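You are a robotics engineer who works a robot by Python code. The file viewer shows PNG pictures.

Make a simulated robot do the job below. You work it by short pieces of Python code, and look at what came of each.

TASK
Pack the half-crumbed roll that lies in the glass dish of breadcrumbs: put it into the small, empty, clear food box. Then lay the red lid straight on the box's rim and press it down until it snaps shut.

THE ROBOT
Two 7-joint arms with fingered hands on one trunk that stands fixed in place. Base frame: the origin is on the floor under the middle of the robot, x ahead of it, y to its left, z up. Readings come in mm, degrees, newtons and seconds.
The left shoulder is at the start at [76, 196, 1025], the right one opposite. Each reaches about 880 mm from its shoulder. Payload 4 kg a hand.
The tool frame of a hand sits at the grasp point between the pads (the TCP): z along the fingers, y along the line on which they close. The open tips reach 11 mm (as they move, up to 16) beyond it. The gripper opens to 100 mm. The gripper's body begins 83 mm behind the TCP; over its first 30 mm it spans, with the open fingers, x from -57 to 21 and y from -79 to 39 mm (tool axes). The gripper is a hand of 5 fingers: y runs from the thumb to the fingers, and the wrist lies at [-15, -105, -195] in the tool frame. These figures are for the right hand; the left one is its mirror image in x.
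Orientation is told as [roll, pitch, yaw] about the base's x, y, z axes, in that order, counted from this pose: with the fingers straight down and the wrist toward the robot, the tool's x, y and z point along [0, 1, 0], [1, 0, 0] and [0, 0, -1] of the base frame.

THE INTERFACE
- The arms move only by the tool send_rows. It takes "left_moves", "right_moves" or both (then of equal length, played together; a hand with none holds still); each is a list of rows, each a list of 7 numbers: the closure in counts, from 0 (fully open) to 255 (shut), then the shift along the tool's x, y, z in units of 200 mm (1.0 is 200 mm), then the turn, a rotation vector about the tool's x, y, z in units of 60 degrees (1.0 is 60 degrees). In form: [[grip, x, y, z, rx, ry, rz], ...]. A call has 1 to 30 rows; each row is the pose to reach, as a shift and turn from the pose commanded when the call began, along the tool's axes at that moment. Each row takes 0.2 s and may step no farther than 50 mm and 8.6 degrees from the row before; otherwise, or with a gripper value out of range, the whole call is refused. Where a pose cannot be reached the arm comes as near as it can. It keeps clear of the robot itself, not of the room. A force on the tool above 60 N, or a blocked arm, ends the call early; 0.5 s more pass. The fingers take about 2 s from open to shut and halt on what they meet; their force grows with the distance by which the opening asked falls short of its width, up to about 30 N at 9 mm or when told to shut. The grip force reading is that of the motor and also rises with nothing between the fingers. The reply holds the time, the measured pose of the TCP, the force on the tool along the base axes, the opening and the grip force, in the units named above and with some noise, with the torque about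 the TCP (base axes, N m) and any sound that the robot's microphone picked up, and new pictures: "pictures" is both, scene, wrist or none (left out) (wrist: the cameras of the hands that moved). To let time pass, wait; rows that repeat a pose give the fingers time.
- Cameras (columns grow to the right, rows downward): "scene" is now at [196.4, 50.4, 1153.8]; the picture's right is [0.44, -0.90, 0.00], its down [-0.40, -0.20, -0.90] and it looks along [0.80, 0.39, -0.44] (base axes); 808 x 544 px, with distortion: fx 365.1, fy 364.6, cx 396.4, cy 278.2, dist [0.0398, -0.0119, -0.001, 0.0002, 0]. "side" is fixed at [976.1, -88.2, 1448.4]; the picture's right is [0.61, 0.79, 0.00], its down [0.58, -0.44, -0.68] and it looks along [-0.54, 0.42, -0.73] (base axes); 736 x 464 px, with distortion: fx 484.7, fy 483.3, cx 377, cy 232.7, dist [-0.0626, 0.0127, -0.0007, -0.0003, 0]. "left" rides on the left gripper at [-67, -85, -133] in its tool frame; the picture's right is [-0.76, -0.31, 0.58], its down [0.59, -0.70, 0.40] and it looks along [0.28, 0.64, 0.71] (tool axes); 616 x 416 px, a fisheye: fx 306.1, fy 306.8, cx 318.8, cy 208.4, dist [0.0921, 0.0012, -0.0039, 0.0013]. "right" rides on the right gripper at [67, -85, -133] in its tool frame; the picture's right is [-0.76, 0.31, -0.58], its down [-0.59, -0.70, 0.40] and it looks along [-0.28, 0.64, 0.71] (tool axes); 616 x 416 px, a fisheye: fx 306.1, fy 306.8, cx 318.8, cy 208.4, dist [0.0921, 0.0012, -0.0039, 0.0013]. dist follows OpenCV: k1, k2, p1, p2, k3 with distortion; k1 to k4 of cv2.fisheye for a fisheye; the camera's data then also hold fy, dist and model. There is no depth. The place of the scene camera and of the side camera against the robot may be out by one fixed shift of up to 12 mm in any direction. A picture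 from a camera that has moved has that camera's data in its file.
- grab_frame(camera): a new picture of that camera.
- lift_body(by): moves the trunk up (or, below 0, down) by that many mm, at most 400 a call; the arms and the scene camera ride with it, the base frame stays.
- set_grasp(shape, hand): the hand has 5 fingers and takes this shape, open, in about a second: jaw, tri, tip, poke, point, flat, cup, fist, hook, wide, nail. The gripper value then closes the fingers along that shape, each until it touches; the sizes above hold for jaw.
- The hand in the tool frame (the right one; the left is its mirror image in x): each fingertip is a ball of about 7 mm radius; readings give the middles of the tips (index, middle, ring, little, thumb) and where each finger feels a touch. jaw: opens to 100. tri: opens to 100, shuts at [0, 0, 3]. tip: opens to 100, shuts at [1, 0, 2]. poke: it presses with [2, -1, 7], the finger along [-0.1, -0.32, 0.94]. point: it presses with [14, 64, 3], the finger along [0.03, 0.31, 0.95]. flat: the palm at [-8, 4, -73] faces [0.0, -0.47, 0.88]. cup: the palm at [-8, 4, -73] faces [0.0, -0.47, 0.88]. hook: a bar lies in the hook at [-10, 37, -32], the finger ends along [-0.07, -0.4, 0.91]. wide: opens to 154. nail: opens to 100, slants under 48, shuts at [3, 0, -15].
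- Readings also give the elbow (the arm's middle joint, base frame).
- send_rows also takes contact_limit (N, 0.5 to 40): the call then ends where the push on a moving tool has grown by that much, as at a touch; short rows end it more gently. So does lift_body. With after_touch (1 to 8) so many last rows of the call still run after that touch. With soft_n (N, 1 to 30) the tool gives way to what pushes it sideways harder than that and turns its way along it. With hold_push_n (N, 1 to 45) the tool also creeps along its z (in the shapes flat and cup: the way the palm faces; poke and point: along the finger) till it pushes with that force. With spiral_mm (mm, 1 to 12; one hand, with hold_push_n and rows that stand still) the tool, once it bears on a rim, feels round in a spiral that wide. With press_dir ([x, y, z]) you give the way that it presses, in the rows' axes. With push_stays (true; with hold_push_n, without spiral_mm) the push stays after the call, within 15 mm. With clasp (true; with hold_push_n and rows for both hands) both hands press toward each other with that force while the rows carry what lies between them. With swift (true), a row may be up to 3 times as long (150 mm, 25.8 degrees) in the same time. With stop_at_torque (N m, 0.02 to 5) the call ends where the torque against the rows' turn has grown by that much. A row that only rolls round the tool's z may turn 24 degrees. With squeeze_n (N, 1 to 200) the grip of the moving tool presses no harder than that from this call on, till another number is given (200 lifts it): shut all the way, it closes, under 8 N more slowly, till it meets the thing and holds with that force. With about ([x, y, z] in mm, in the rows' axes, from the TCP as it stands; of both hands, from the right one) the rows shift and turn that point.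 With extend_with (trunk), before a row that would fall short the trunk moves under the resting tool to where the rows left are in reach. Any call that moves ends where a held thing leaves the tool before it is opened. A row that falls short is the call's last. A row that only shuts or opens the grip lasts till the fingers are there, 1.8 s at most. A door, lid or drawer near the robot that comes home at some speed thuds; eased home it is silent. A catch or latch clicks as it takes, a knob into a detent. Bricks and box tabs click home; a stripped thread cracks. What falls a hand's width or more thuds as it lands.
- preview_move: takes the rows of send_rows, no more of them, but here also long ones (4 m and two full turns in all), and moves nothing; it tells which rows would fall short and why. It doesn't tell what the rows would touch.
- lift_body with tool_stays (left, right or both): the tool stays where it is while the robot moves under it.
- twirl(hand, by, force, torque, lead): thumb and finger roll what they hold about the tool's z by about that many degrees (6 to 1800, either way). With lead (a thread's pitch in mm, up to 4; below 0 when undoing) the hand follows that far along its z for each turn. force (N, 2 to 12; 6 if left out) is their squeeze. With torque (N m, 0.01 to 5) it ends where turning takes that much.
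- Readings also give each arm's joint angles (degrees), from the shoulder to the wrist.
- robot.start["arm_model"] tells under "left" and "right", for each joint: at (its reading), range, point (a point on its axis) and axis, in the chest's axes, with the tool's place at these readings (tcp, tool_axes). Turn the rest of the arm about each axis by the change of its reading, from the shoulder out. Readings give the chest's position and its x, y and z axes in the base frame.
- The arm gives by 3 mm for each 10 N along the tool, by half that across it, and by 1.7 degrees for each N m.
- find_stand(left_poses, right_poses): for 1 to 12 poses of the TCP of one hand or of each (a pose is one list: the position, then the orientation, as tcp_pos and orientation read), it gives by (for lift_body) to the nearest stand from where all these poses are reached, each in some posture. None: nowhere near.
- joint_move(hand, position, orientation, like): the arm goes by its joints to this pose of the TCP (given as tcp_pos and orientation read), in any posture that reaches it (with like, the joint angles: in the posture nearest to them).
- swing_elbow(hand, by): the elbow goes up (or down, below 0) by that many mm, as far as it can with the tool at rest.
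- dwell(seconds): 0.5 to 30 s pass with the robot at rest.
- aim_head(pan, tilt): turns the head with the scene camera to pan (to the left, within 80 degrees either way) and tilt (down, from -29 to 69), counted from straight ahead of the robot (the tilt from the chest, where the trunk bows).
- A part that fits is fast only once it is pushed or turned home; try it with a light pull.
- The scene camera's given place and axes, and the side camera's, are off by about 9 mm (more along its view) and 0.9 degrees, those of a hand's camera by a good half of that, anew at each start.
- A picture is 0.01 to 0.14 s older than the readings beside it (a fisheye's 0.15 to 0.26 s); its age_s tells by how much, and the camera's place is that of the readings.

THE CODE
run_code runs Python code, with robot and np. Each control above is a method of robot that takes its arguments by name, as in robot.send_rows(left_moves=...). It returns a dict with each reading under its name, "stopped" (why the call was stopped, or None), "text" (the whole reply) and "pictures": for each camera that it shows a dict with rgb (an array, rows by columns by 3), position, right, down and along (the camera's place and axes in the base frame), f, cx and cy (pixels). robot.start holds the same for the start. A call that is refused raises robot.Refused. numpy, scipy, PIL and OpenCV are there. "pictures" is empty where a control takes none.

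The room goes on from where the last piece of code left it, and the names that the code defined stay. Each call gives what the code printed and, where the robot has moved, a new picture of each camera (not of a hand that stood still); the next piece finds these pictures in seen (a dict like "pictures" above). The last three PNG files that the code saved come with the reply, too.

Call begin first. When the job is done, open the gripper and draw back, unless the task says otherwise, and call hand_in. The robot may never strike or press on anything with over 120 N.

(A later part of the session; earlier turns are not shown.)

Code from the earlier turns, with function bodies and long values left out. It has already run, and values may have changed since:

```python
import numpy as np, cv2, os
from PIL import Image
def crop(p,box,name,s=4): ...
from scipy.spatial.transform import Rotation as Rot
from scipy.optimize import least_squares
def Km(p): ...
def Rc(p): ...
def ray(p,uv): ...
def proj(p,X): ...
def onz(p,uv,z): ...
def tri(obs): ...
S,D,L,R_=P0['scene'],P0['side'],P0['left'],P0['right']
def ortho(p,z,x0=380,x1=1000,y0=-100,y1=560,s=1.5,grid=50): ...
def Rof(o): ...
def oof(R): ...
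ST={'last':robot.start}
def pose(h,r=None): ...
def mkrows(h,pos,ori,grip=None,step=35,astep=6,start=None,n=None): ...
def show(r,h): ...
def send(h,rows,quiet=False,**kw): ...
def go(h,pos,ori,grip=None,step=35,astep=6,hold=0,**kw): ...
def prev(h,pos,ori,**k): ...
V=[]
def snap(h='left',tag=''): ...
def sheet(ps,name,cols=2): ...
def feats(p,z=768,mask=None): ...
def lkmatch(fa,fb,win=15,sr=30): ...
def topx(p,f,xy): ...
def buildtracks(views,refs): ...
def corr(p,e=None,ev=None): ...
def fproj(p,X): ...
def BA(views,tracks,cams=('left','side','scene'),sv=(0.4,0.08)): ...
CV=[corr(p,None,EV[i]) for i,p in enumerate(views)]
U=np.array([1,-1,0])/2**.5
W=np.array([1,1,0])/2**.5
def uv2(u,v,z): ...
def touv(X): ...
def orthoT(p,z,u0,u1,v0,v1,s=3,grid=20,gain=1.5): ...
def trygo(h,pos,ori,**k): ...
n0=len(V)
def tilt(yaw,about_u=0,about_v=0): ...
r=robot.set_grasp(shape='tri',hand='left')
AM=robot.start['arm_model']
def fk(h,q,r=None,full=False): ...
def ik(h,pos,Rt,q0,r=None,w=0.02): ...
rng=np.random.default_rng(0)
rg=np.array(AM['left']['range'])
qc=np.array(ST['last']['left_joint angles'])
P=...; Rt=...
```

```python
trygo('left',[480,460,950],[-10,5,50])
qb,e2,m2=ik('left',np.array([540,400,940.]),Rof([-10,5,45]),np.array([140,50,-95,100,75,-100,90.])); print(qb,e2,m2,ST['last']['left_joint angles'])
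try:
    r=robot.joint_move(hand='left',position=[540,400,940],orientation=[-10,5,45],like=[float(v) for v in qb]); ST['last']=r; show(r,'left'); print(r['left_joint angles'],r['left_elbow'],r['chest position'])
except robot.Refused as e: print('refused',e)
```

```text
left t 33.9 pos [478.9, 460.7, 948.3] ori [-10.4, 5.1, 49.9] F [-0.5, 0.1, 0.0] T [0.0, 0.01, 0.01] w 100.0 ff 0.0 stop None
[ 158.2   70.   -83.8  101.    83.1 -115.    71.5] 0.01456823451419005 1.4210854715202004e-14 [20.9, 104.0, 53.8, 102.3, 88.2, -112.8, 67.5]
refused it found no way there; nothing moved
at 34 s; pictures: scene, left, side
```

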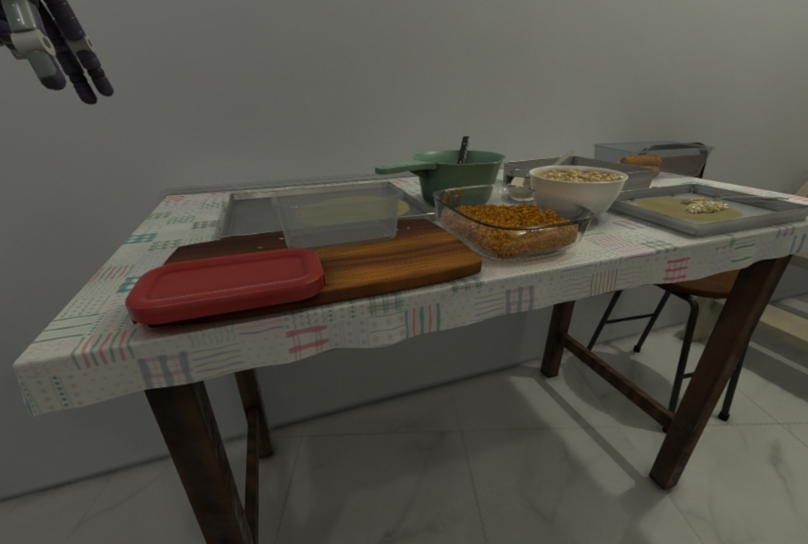

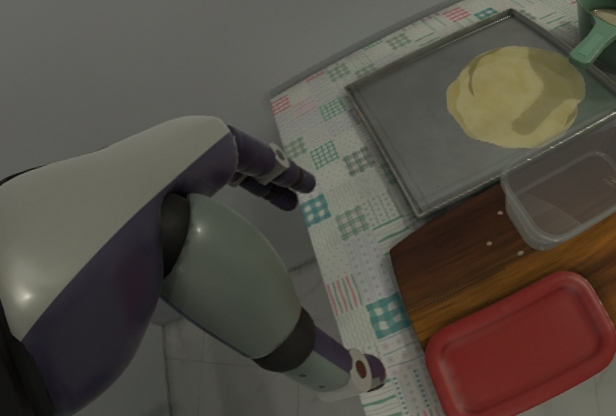

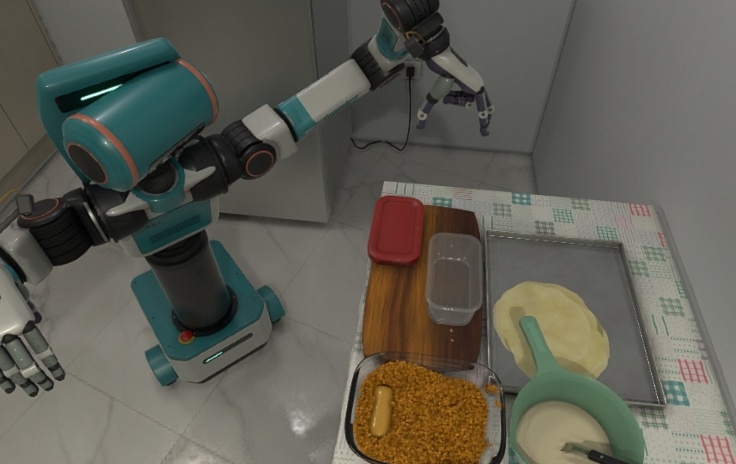

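```python
qc=np.array(ST['last']['left_joint angles']); Pc=fk('left',qc)[0]
best=[]
for k in range(1500):
    q=np.array([rng.uniform(120,160),rng.uniform(45,78),rng.uniform(-95,-40),rng.uniform(85,115),rng.uniform(65,100),rng.uniform(-108,-85),rng.uniform(50,90)])
    P,Rt=fk('left',q)
    if not(900<P[2]<1000 and P[0]+P[1]<1000 and P[1]>250): continue
    path=np.array([fk('left',qc+(q-qc)*s)[0] for s in np.linspace(0,1,9)])
    sink=min(Pc[2],P[2])-path[:,2].min(); d=(P-Pc)/np.linalg.norm(P-Pc); dev=np.linalg.norm(np.cross(path-Pc,d),axis=1).max()
    if sink<35 and dev<150: best.append((Rot.from_matrix(Rt@Rof([0,0,45]).T).magnitude(),q,P,oof(Rt),sink,dev,path[:,2].min()))
best.sort(key=lambda t:t[0])
for b in best[:6]: print(b)
```

```text
(0.46576547398499807, array([128.6,  77.1, -55.1, 108.9,  74.6, -97.7,  72.6]), array([585.3, 400.2, 923.3]), array([-25.7,  -5.1,  40.8]), np.float64(33.633473366081034), np.float64(67.5570546203717), np.float64(889.6192021028842))
(0.512698217554039, array([ 134.3,   76. ,  -47.7,  111.2,   88.6, -107.6,   67.4]), array([510.3, 358.4, 963.4]), array([-23.4,  -3. ,  28.1]), np.float64(33.73799662858289), np.float64(33.263258814586194), np.float64(914.3055910308773))
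(0.5328804265413168, array([ 130.1,   77.8,  -46.1,  108.5,   68.4, -103.5,   68.9]), array([551.8, 439.8, 984.3]), array([-27.7, -13.2,  46.6]), np.float64(25.306812666495716), np.float64(54.50487591002854), np.float64(922.7367749929645))
(0.5332239367479356, array([ 136.3,   75.1,  -49.3,  107.1,   89.9, -107.8,   67.4]), array([515.1, 363.8, 973. ]), array([-25.7,  -0.6,  28.6]), np.float64(32.54481588659132), np.float64(30.974009616797716), np.float64(915.4987717728688))
(0.5429549120067371, array([ 130.2,   77. ,  -46.3,  109.7,   71.8, -105.3,   74.9]), array([549.1, 418.7, 977. ]), array([-30. ,  -8.8,  47.3]), np.float64(29.496384929362875), np.float64(45.70280608003176), np.float64(918.5472027300973))
(0.6026108942280266, array([ 147.7,   76.4,  -61.6,  105.5,   91.9, -102.5,   54. ]), array([515.7, 368.1, 984.9]), array([-19.9,  -6.8,  18.7]), np.float64(29.512780807367108), np.float64(27.4177786849301), np.float64(918.5308068520931))
at 34 s; pictures: none, as the robot has not moved
```

```python
b=best[1]
try:
    r=robot.joint_move(hand='left',position=[float(v) for v in b[2]],orientation=[float(v) for v in b[3]],like=[float(v) for v in b[1]]); ST['last']=r; show(r,'left'); print(r['left_joint angles'],r['left_elbow'],r['chest position'])
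    prev('left',uv2(400,600,890),[0,0,45]); prev('left',uv2(470,592,880),[0,0,45])
except robot.Refused as e: print('refused',e)
```

```text
left t 39.4 pos [511.4, 357.9, 963.4] ori [-23.7, -2.9, 28.0] F [0.7, 0.0, 0.5] T [-0.02, 0.0, 0.01] w 100.0 ff 0.1 stop None
[124.9, 75.1, -39.0, 112.0, 86.9, -108.5, 67.3] [246.8, 521.6, 867.1] [127.8, -0.1, 836.1]
every row is in reach
left fingertips at the last pose, as now bent (base frame): [[751.0, 175.0, 889.0], [740.0, 189.0, 885.0], [677.0, 147.0, 929.0], [672.0, 154.0, 937.0], [665.0, 102.0, 886.0]]
every row is in reach
left fingertips at the last pose, as now bent (base frame): [[795.0, 120.0, 879.0], [784.0, 134.0, 875.0], [721.0, 92.0, 919.0], [716.0, 99.0, 927.0], [709.0, 46.0, 875.0]]
at 39 s; pictures: scene, left, side
```

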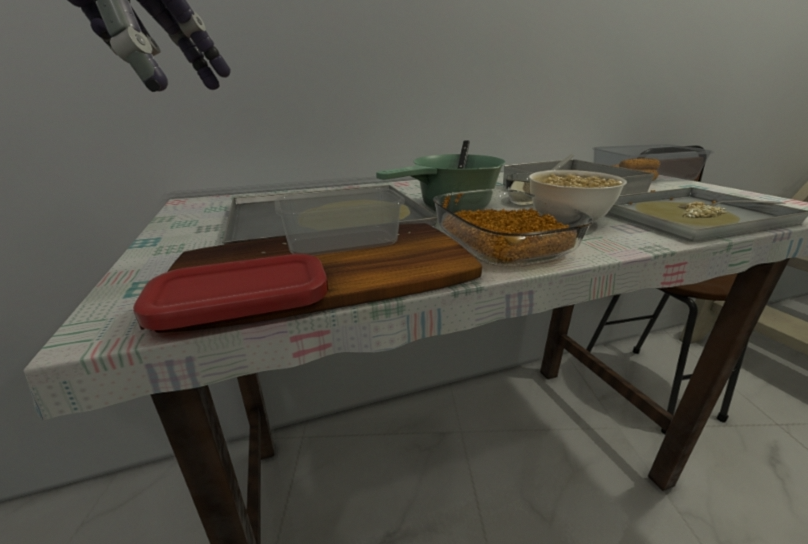

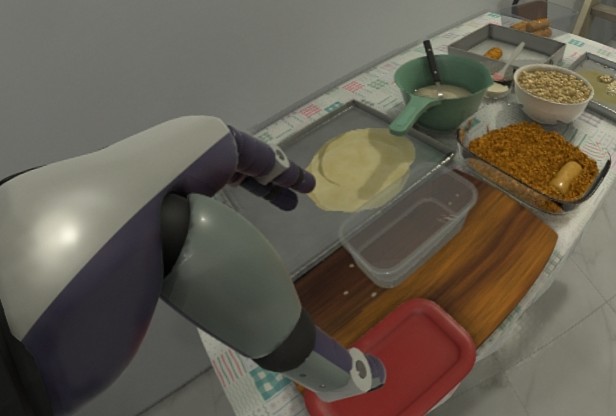

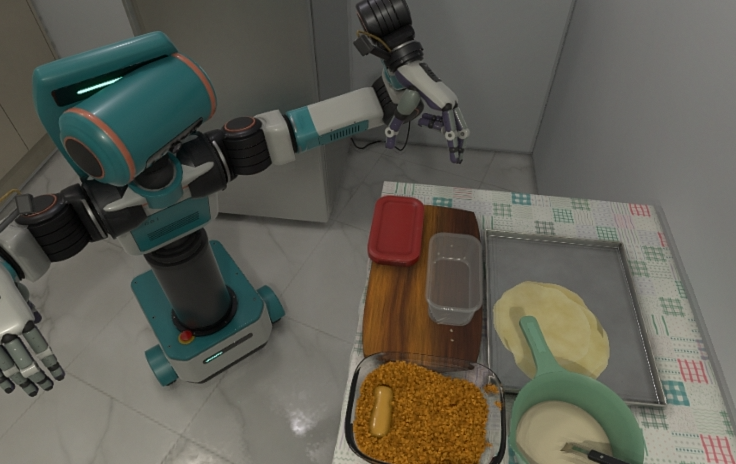

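```python
def jj(): r=ST['last']; print('   q',r['left_joint angles'],'elbow',r['left_elbow'],'chest',r['chest position'])
n0=len(V); snap()
trygo('left',uv2(250,620,930),[-10,0,40]); jj()
if ST['last']['left_elbow'][2]>880:
    trygo('left',uv2(400,600,890),[0,0,45]); jj(); snap()
    trygo('left',uv2(470,592,870),[0,0,45]); jj(); snap()
```

```text
left t 42.1 pos [614.4, 263.6, 930.0] ori [-9.7, 0.1, 39.9] F [0.7, 0.5, 0.4] T [0.01, 0.02, -0.01] w 100.0 ff 0.1 stop None
   q [145.7, 52.9, -79.5, 102.6, 78.0, -109.9, 84.8] elbow [338.9, 453.8, 955.6] chest [126.8, 0.3, 840.2]
left t 43.5 pos [707.0, 141.6, 890.6] ori [0.0, -0.1, 45.4] F [-0.1, 0.8, 0.8] T [-0.05, -0.05, -0.02] w 100.0 ff 0.1 stop None
   q [148.7, 24.0, -96.0, 76.6, 79.3, -107.2, 89.2] elbow [423.3, 307.7, 993.3] chest [129.8, -0.0, 829.2]
left t 45.1 pos [750.2, 86.5, 869.2] ori [0.0, -0.1, 44.9] F [-0.7, 0.1, -0.5] T [0.02, -0.01, -0.01] w 100.0 ff 0.1 stop None
   q [144.2, 12.8, -96.1, 62.4, 76.4, -103.9, 86.7] elbow [449.0, 243.8, 983.0] chest [129.9, -0.2, 829.3]
at 46 s; pictures: scene, left, side
```

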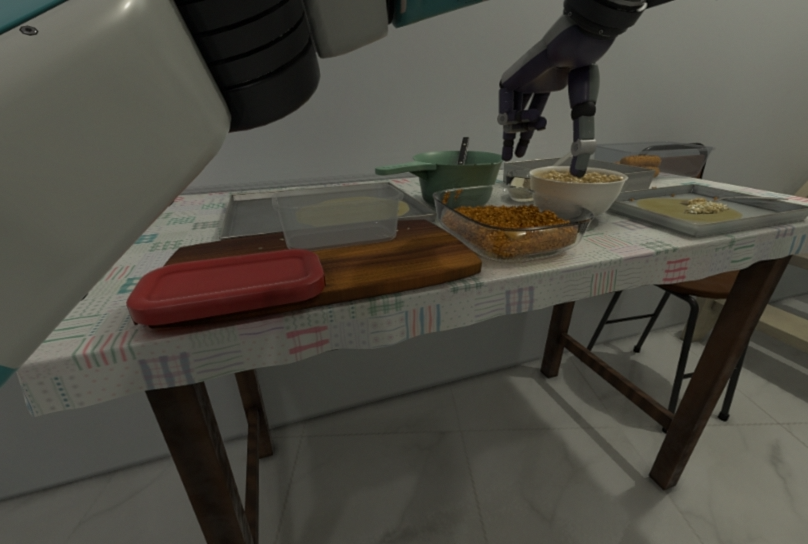

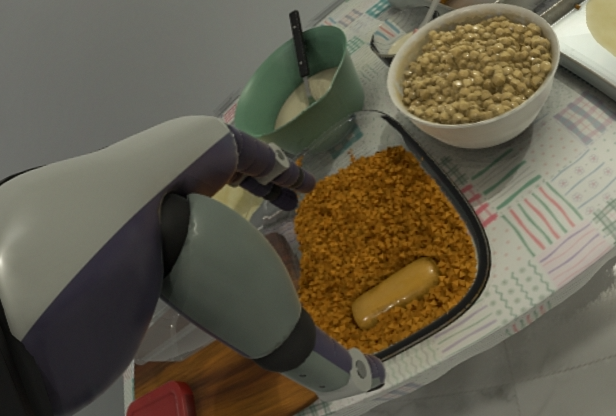

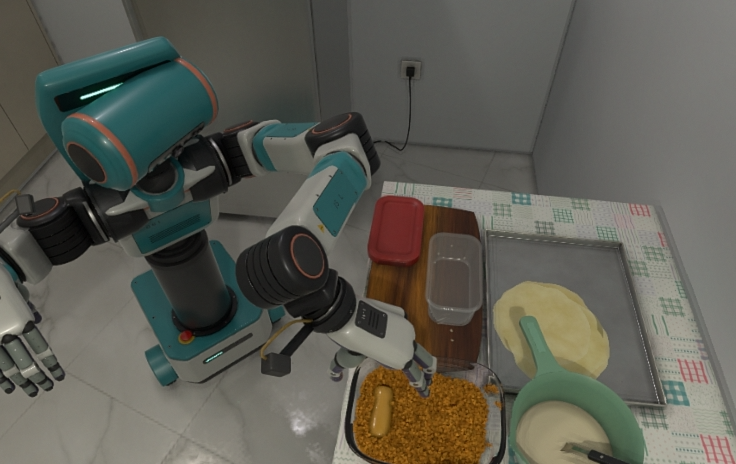

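```python
views=[dict(p,cam='left') for p in V]+[dict(D,cam='side'),dict(S,cam='scene')]
print(len(V))
tracks=buildtracks([corr(p) for p in views],[1,2,4,6,7,8,10,12,13])
print(len(tracks),[sum(b in t for t in tracks) for b in range(len(views))])
XB,EV=BA(views,tracks,sv=(0.6,0.1))
print(np.histogram(XB[:,2],bins=np.arange(746,800,2)))
CV=[corr(p,None,EV[i]) for i,p in enumerate(views)]
sheet([orthoT(CV[i],781,410,540,535,635,s=5,grid=10) for i in [8,10,12,13,14]],'a.png')
crop(seen['scene'],(420,170,620,270),'b.png',7)
```

```text
14
502 [248, 344, 216, 104, 176, 95, 94, 197, 177, 79, 157, 237, 70, 38, 149, 147]
median px 0.1110403082368437 90% 0.3966478602767854
left [-0.27  2.39 10.6   0.46  0.12  0.11] +- [0.7  0.66 0.9  0.07 0.07 0.07]
side [-9.55 -5.08  1.57  0.35 -0.45  0.03] +- [1.61 1.63 1.63 0.13 0.14 0.12]
scene [  4.03  13.17 -16.43   0.21   0.45  -0.57] +- [1.16 1.33 1.24 0.13 0.12 0.12]
[[-0.66 -0.6  -0.12 -0.03 -0.08 -0.03]
 [ 0.24  0.11  0.79  0.04  0.03 -0.05]
 [ 1.14 -0.12  2.4   0.08 -0.05  0.02]
 [ 0.25  0.75 -0.53 -0.04  0.   -0.09]
 [ 0.23  0.29  0.2   0.07  0.09  0.02]
 [-0.45  0.33 -0.06  0.05  0.04 -0.01]
 [-0.35  0.19 -1.   -0.08  0.    0.08]
 [-0.48  0.17 -0.89 -0.03 -0.01 -0.03]
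 [-0.09 -0.61  0.42 -0.02 -0.06 -0.09]
 [ 0.35 -0.08  0.36  0.04  0.02 -0.  ]
 [-0.09 -0.55  0.97  0.02  0.07 -0.01]
 [ 0.18 -0.1  -1.5  -0.02 -0.02  0.07]
 [-0.1   0.47 -0.12 -0.   -0.    0.08]
 [-0.19 -0.16 -0.68 -0.05 -0.03  0.04]
 [-0.04 -0.02  0.    0.01 -0.01  0.  ]
 [ 0.02  0.06 -0.04  0.    0.01 -0.01]]
(array([  2, 176,  31,  11,   6,   1,   0,  12,   7,  11,  30,   9,   6,   6,  16,  77,  50,  20,   7,   4,   2,   1,   5,   2,   0,   0]), array([746, 748, 750, 752, 754, 756, 758, 760, 762, 764, 766, 768, 770, 772, 774, 776, 778, 780, 782, 784, 786, 788, 790, 792, 794, 796, 798]))
at 46 s; pictures: a.png, b.png
```

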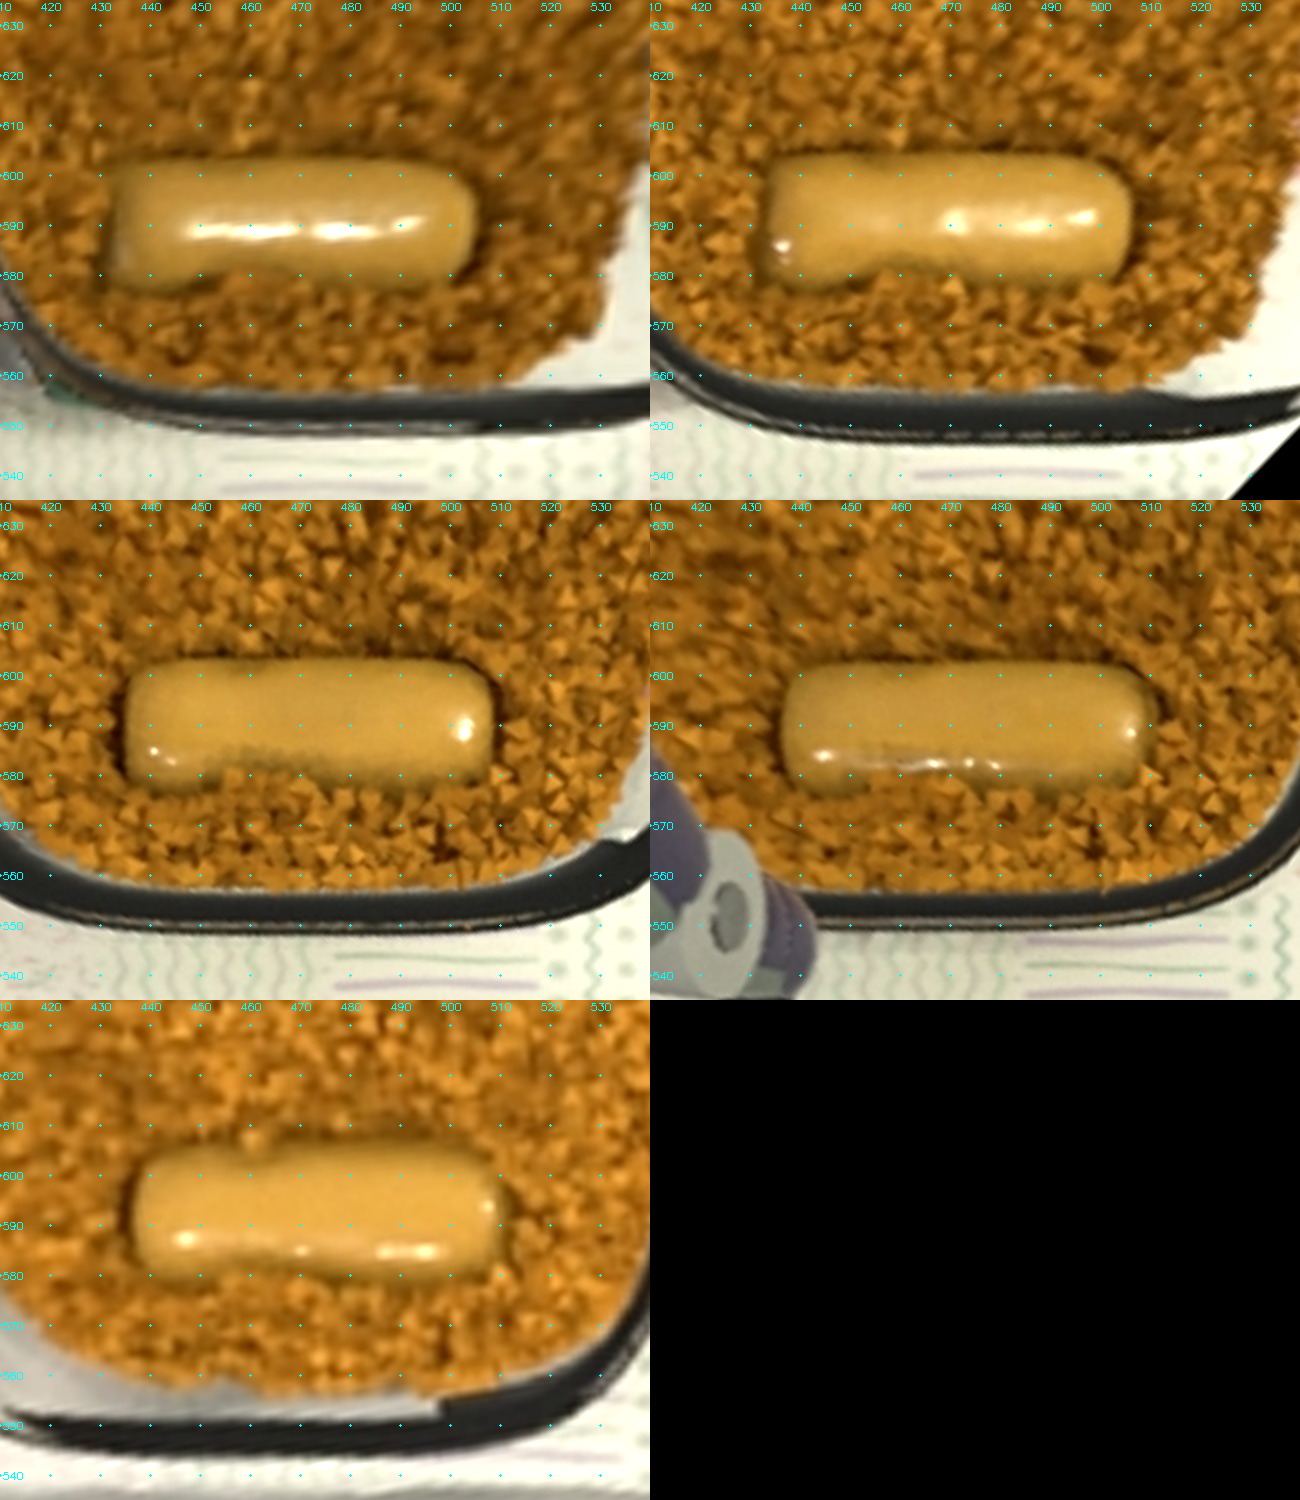

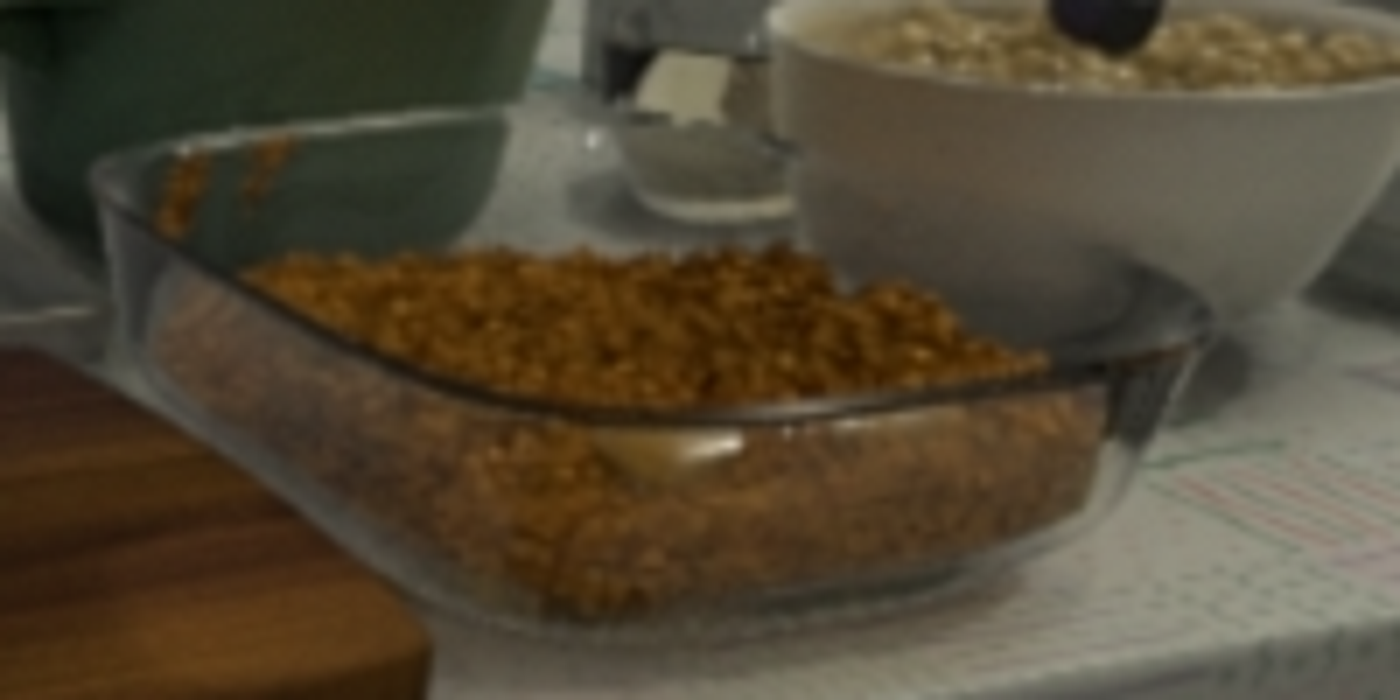

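```python
def grip(h,g,n=2,**kw): return send(h,[[g,0,0,0,0,0,0]]*n,**kw)
def toolplane(p,x=0,y0=-110,y1=90,z0=-110,z1=30,s=5,gain=1.8):
    q=corr(dict(p,cam=p['hand'])) if 'cam' not in p else p
    ys=np.arange(y0,y1,1/s); zs=np.arange(z0,z1,1/s); ZZ,YY=np.meshgrid(zs,ys,indexing='ij')
    X=p['tcp']+np.c_[np.full(ZZ.size,x),YY.ravel(),ZZ.ravel()]@p['Rt'].T
    uv=proj(q,X).astype(np.float32)
    im=cv2.remap(p['rgb'],uv[:,0].reshape(ZZ.shape),uv[:,1].reshape(ZZ.shape),cv2.INTER_CUBIC)
    im=np.ascontiguousarray(np.clip(im*gain,0,255).astype(np.uint8))
    for z in range(z0,z1,10):
        cv2.putText(im,str(z),(2,(z-z0)*s+4),0,0.35,(0,255,255),1)
        for y in range(y0,y1,10): cv2.drawMarker(im,((y-y0)*s,(z-z0)*s),(0,255,255),0,3,1)
    for y in range(y0,y1,10): cv2.putText(im,str(y),((y-y0)*s-10,10),0,0.35,(0,255,255),1)
    for t in p['tips']:
        u=proj(q,p['tcp']+p['Rt']@t); d=ray(q,u)@p['Rt']; o=(q['position']-p['tcp'])@p['Rt']; Y=o+d*(x-o[0])/d[0]
        cv2.circle(im,(int((Y[1]-y0)*s),int((Y[2]-z0)*s)),4,(255,0,0),-1)
    return im
r=grip('left',160); print(r['left_fingertips'])
p=snap(); Image.fromarray(toolplane(p)).save('a.png')
q=corr(dict(p,cam='left')); im=cv2.resize(p['rgb'],None,fx=2,fy=2,interpolation=cv2.INTER_CUBIC)
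for t in p['tips']:
    X=p['tcp']+p['Rt']@t; u=proj(q,X); cv2.circle(im,tuple(int(v) for v in u*2+0.5),int(2*306*7/np.linalg.norm(X-q['position'])),(0,255,0),1)
Image.fromarray(im).save('b.png')
crop(robot.grab_frame(camera='side')['pictures']['side'],(250,280,470,464),'c.png',5)
```

```text
left t 47.5 pos [750.6, 86.2, 869.4] ori [0.0, -0.1, 44.9] F [0.2, 0.1, -0.4] T [-0.02, -0.01, 0.0] w 37.5 ff 0.1 stop None
[[-8.5, 25.3, 4.0], [8.8, 24.1, 3.5], [24.1, -17.0, -40.3], [32.7, -15.8, -48.7], [-0.4, -26.5, 2.8]]
at 48 s; pictures: scene, left, side, a.png, b.png, c.png
```

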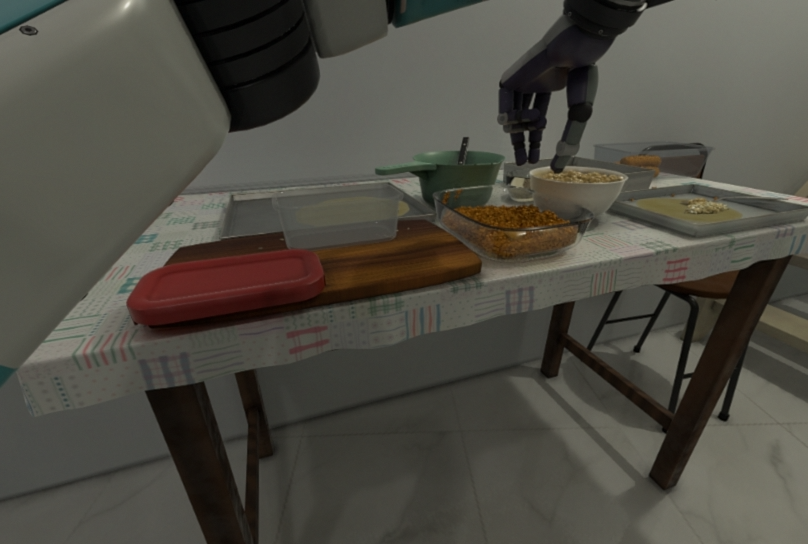

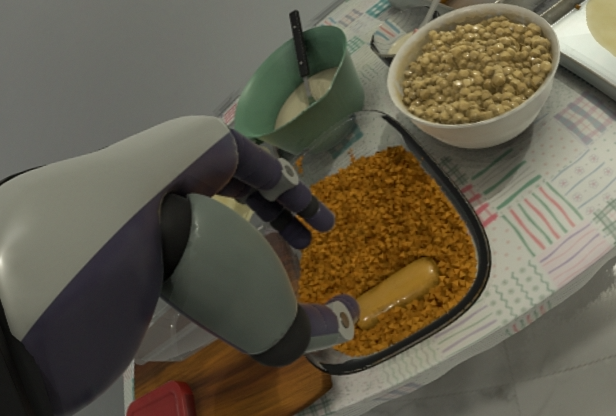

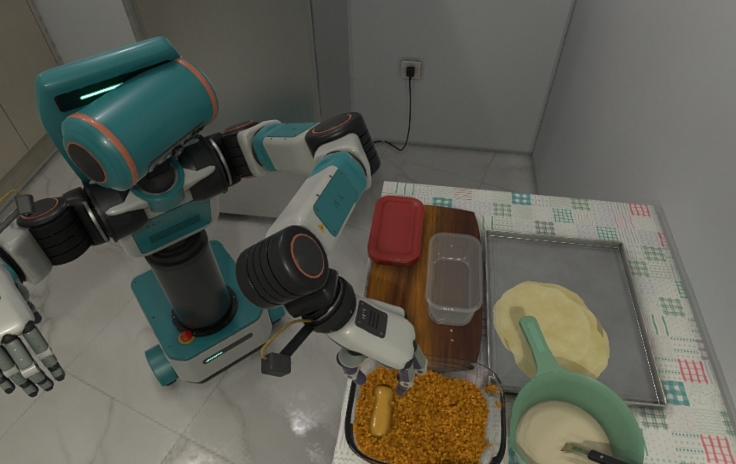

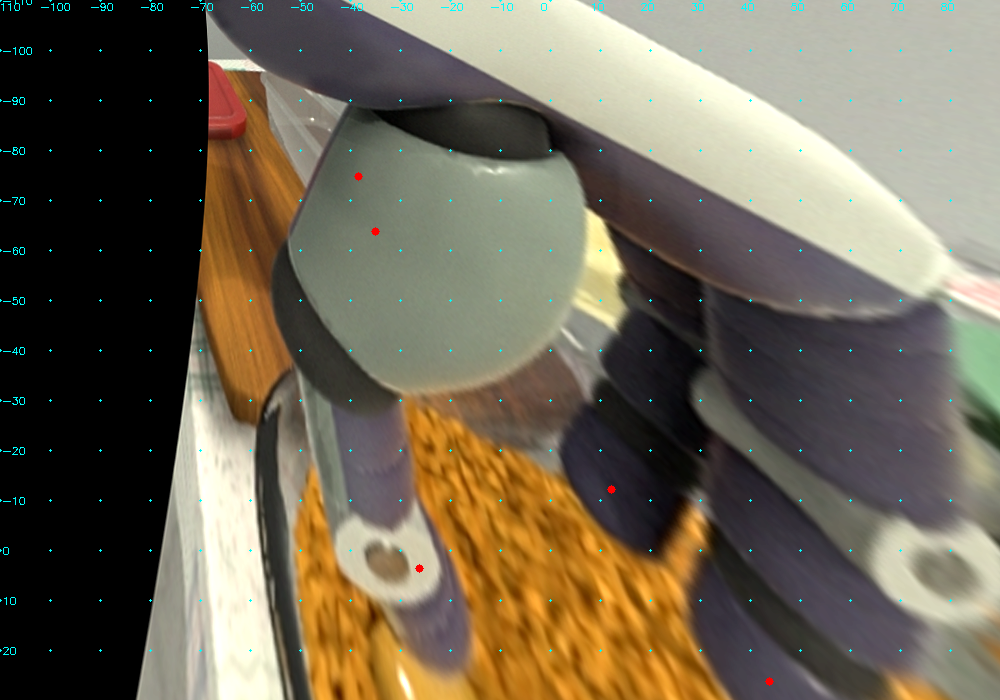

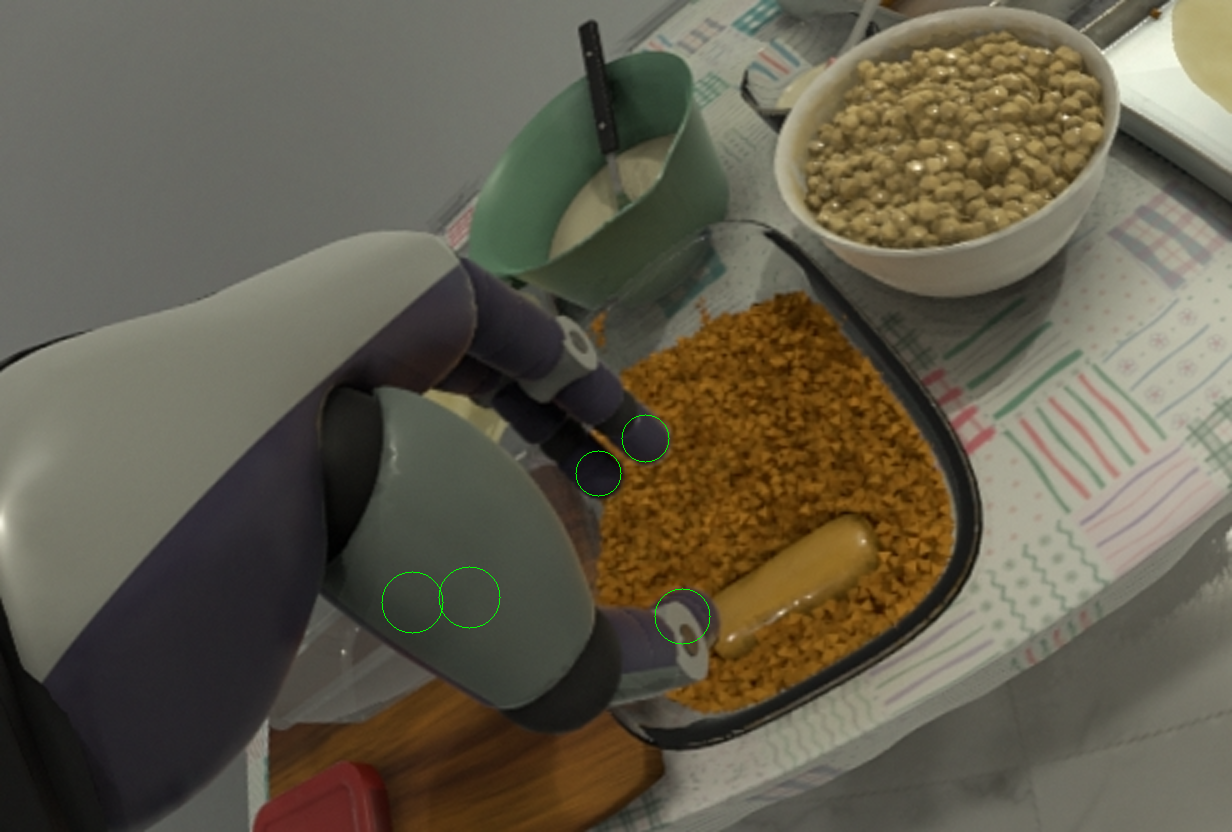

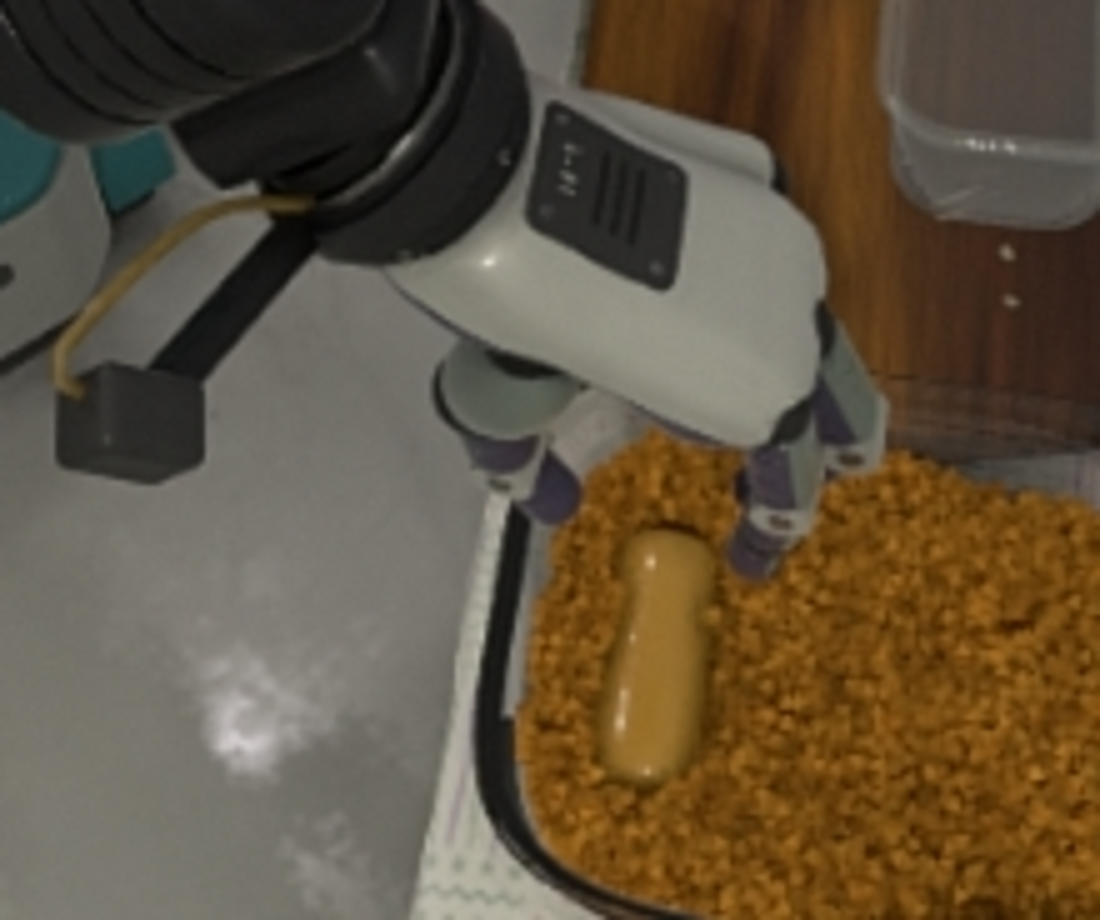

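```python
def onv(p,uv,v):
    d=ray(p,uv); o=np.array(p['position']); return o+d*(v-o@W)/(d@W)
S2=corr(dict(seen['scene'],cam='scene'))
print('scene cam',touv(S2['position']))
for v in (544,548,552): print(touv(onv(S2,(541.4-.5,227.9-.5),v)), touv(onv(S2,(541.4-.5,170+615/7-.5),v+8)))
print('board corner',touv(onz(S2,(420+425/7,170+630/7),766)), touv(onz(CV[14],(364,355),766)), touv(onz(CV[8],(509,196),766)))
trygo('left',uv2(470,655,870),[0,0,45],grip=215,hold=3)
trygo('left',uv2(470,655,805),[0,0,45]); snap()
r=go('left',uv2(470,655,765),[0,0,45],step=3,contact_limit=2.0); print(r['text'])
```

```text
scene cam [161.8 214.8 939.5]
[446.8 544.  800.9] [461.6 552.  758.1]
[450.3 548.  799.3] [465.1 556.  755.9]
[453.7 552.  797.6] [468.7 560.  753.8]
board corner [379.1 555.2 766. ] [382.7 554.7 766. ] [375.9 550.9 766. ]
left t 49.5 pos [795.3, 131.4, 871.5] ori [0.0, -0.2, 44.9] F [0.0, -0.3, 0.5] T [0.02, -0.02, -0.01] w 17.3 ff 0.0 stop None
left t 50.5 pos [795.9, 128.2, 804.4] ori [-0.3, 0.4, 44.8] F [0.8, -0.6, -0.5] T [0.02, 0.02, 0.02] w 16.1 ff 0.1 stop None
left t 54.5 pos [794.9, 132.7, 766.6] ori [0.0, -0.3, 44.9] F [0.2, 0.1, 1.5] T [0.0, 0.03, -0.01] w 16.3 ff 0.1 stop stopped in row 14 (left hand): the force on the tool changed by as much as was asked; the commanded pose now lies on the row's line, as far along as the tool got
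clock: 54.5
left_tcp_pos: [794.9, 132.7, 766.6]
left_orientation: [0.0, -0.3, 44.9]
left_force: [0.2, 0.1, 1.5]
left_ft_torque: [0.0, 0.03, -0.01]
left_gripper_width: 16.3
left_finger_force: 0.1
left_shape: tri
left_fingertips: [[-8.6, 15.4, 3.8], [8.8, 14.8, 4.2], [24.1, -17.0, -40.3], [32.7, -15.8, -48.7], [0.9, -16.3, 3.0]]
left_joint angles: [136.6, 17.6, -101.7, 64.0, 72.5, -93.2, 87.6]
left_elbow: [468.1, 274.6, 930.7]
right_tcp_pos: [447.3, -251.8, 883.1]
right_orientation: [0.0, -0.1, 0.1]
right_force: [0.3, 0.1, 1.2]
right_ft_torque: [0.0, -0.01, 0.02]
right_gripper_width: 100.1
right_finger_force: 0.0
right_shape: jaw
right_fingertips: [[5.7, 54.6, 0.0], [-10.9, 57.4, 3.8], [-27.6, 56.9, -0.4], [-43.4, 52.7, -20.5], [0.3, -58.3, 3.2]]
right_joint angles: [128.3, 67.1, -42.5, 131.0, -80.9, 114.5, -118.1]
right_elbow: [294.6, -504.0, 873.7]
left joints allow a turn about the tool's z of: [120.0, -40.0]
trunk travel left (down, up): [-24.0, 723.0]
chest position: [133.1, 0.3, 828.2]
chest axes: [[0.8982, 0.0, -0.4397], [0.0, 1.0, 0.0001], [0.4397, -0.0001, 0.8982]]
head pan, tilt: [26.1, 26.3]
stopped in row 14 (left hand): the force on the tool changed by as much as was asked; the commanded pose now lies on the row's line, as far along as the tool got
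at 55 s; pictures: scene, left, side
```

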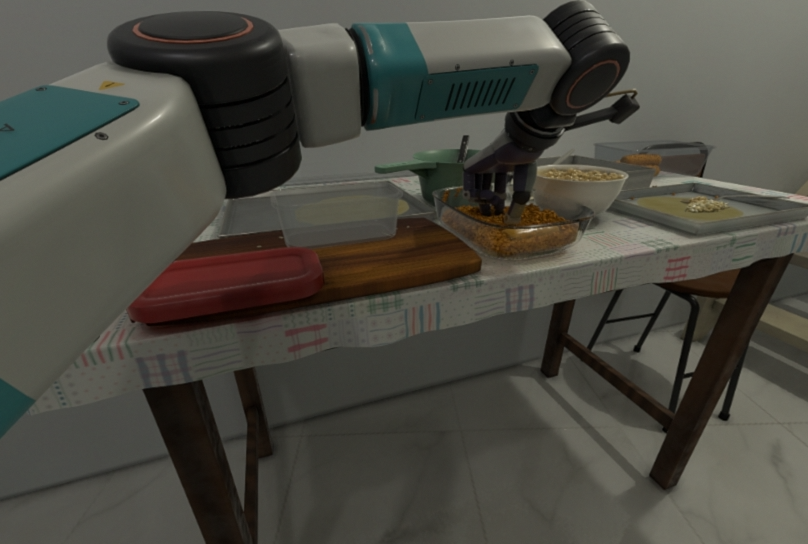

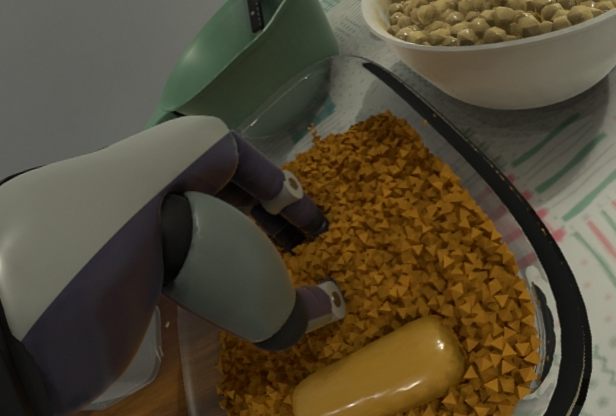

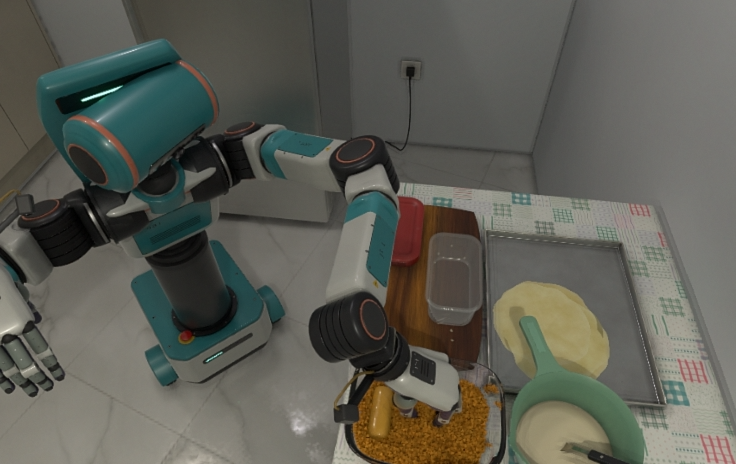

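```python
go('left',uv2(470,655,870),[0,0,45],step=20); jj()
trygo('left',uv2(330,560,890),[0,0,0]); jj()
r=trygo('left',uv2(300,500,870),[0,0,-65]); jj()
def snapc(cam,h='left'):
    r=robot.dwell(seconds=0.5); ST['last']=r
    p=dict(robot.grab_frame(camera=cam)['pictures'][cam],cam=cam); p=corr(p); p['tcp'],p['Rt']=pose(h,r); p['tips']=np.array(r[h+'_fingertips']); return p
ims=[]
if r:
    for g in (192,168):
        grip('left',g); p=snapc('scene'); ims.append(toolplane(p,x=0,y0=-90,y1=90,z0=-110,z1=20,s=4,gain=2.5))
    sheet(ims,'a.png')
```

```text
left t 61.2 pos [796.1, 130.6, 871.9] ori [0.2, 0.2, 45.5] F [-0.5, -0.7, -0.2] T [-0.02, 0.04, -0.01] w 16.5 ff 0.0 stop None
   q [142.5, 10.6, -98.2, 47.3, 74.8, -98.6, 75.2] elbow [457.3, 228.7, 973.9] chest [131.5, -0.8, 831.2]
left t 64.0 pos [628.5, 162.8, 887.6] ori [0.0, -0.3, -0.2] F [0.4, 0.7, -0.2] T [0.01, 0.01, 0.01] w 16.5 ff 0.0 stop None
   q [148.0, 46.9, -85.9, 103.5, 86.6, -91.0, 56.4] elbow [363.8, 427.4, 959.5] chest [131.3, -0.4, 828.8]
left t 66.6 pos [566.3, 141.7, 870.7] ori [-0.1, -0.2, -65.1] F [0.2, -0.5, -0.8] T [0.01, 0.01, -0.01] w 16.5 ff 0.1 stop None
   q [137.2, 53.5, -73.6, 102.2, 117.0, -81.9, -8.0] elbow [360.7, 453.7, 904.9] chest [133.3, 0.8, 824.3]
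left t 67.4 pos [567.0, 142.8, 871.4] ori [-0.3, -0.1, -65.0] F [0.3, -0.9, 0.8] T [0.0, 0.02, -0.01] w 24.0 ff 0.0 stop None
left t 68.9 pos [567.1, 142.9, 871.4] ori [-0.3, -0.1, -65.0] F [0.6, -0.3, 0.2] T [0.01, 0.01, -0.01] w 33.3 ff 0.1 stop None
at 69 s; pictures: scene, left, side, a.png
```

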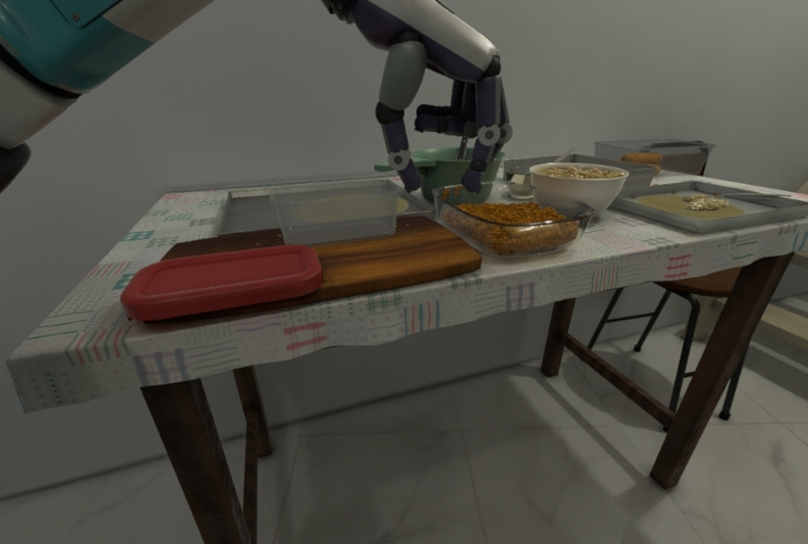

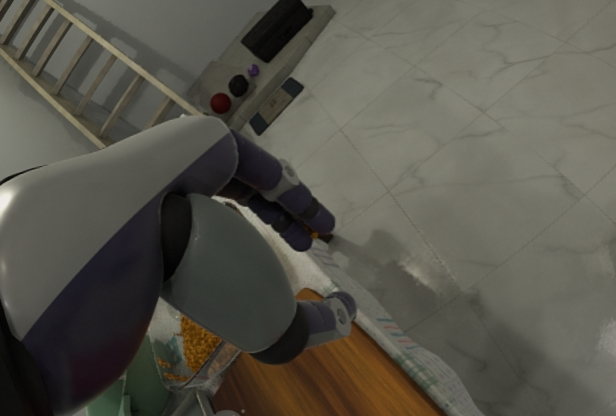

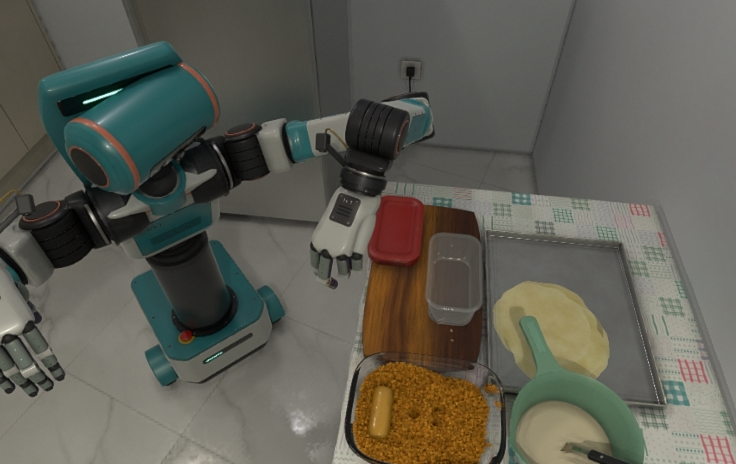

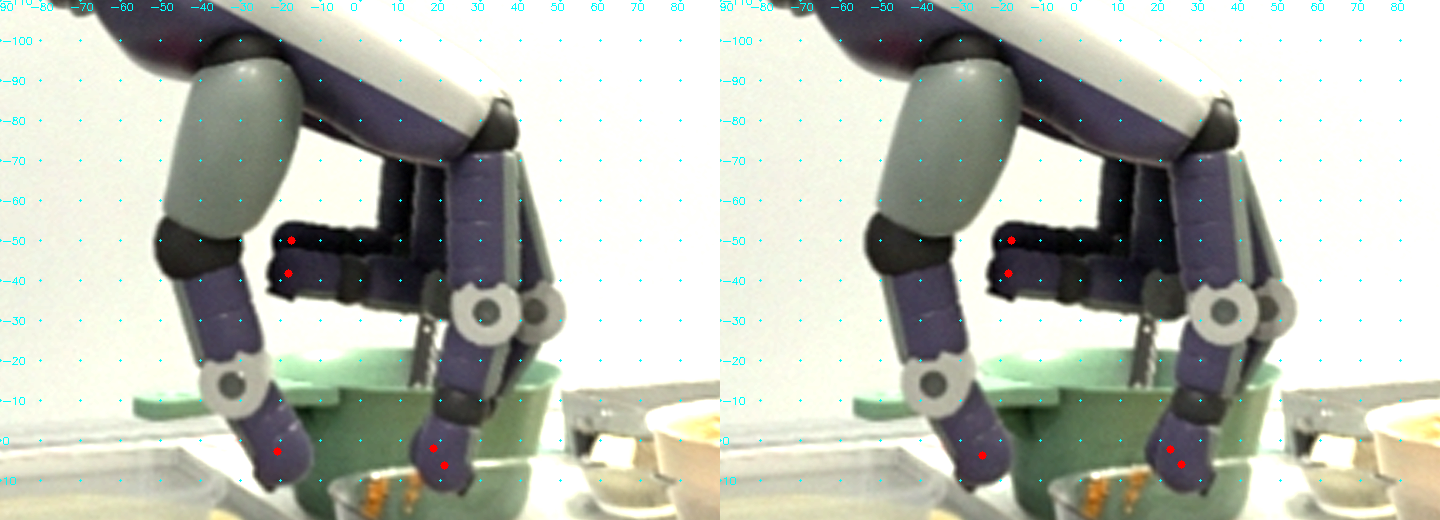

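```python
ims=[]
for g in (72,44):
    r=grip('left',g); print(r['left_fingertips']); p=snapc('scene'); ims.append(toolplane(p,x=0,y0=-90,y1=90,z0=-110,z1=20,s=4,gain=2.5))
sheet(ims,'a.png')
pl=corr(dict(V[14],cam='left'))
sheet([orthoT(c,z,380,570,535,675,s=3.5,grid=10) for z in (777,799) for c in (CV[12],CV[13])]+[orthoT(CV[14],z,380,570,535,675,s=3.5,grid=10) for z in (777,799)],'b.png')
sheet([orthoT(CV[i],z,140,340,620,750,s=3.5,grid=10) for z in (826,769) for i in (5,6)],'c.png')
```

```text
left t 70.8 pos [567.1, 142.9, 871.4] ori [-0.3, -0.1, -65.0] F [-0.8, -0.7, -1.2] T [-0.03, 0.01, 0.04] w 71.8 ff 0.0 stop None
[[-9.4, 43.3, 3.9], [9.9, 42.6, 3.8], [24.1, -17.0, -40.3], [32.7, -15.8, -48.7], [-0.8, -44.2, 3.3]]
left t 72.3 pos [567.1, 142.9, 871.4] ori [-0.3, -0.1, -65.0] F [1.4, -0.4, 0.4] T [0.01, -0.02, 0.0] w 83.3 ff 0.0 stop None
[[-9.6, 47.5, 2.3], [8.7, 48.7, 4.8], [24.1, -17.0, -40.3], [32.7, -15.8, -48.7], [-0.1, -48.6, 2.9]]
at 73 s; pictures: scene, left, side, a.png, b.png, c.png
```

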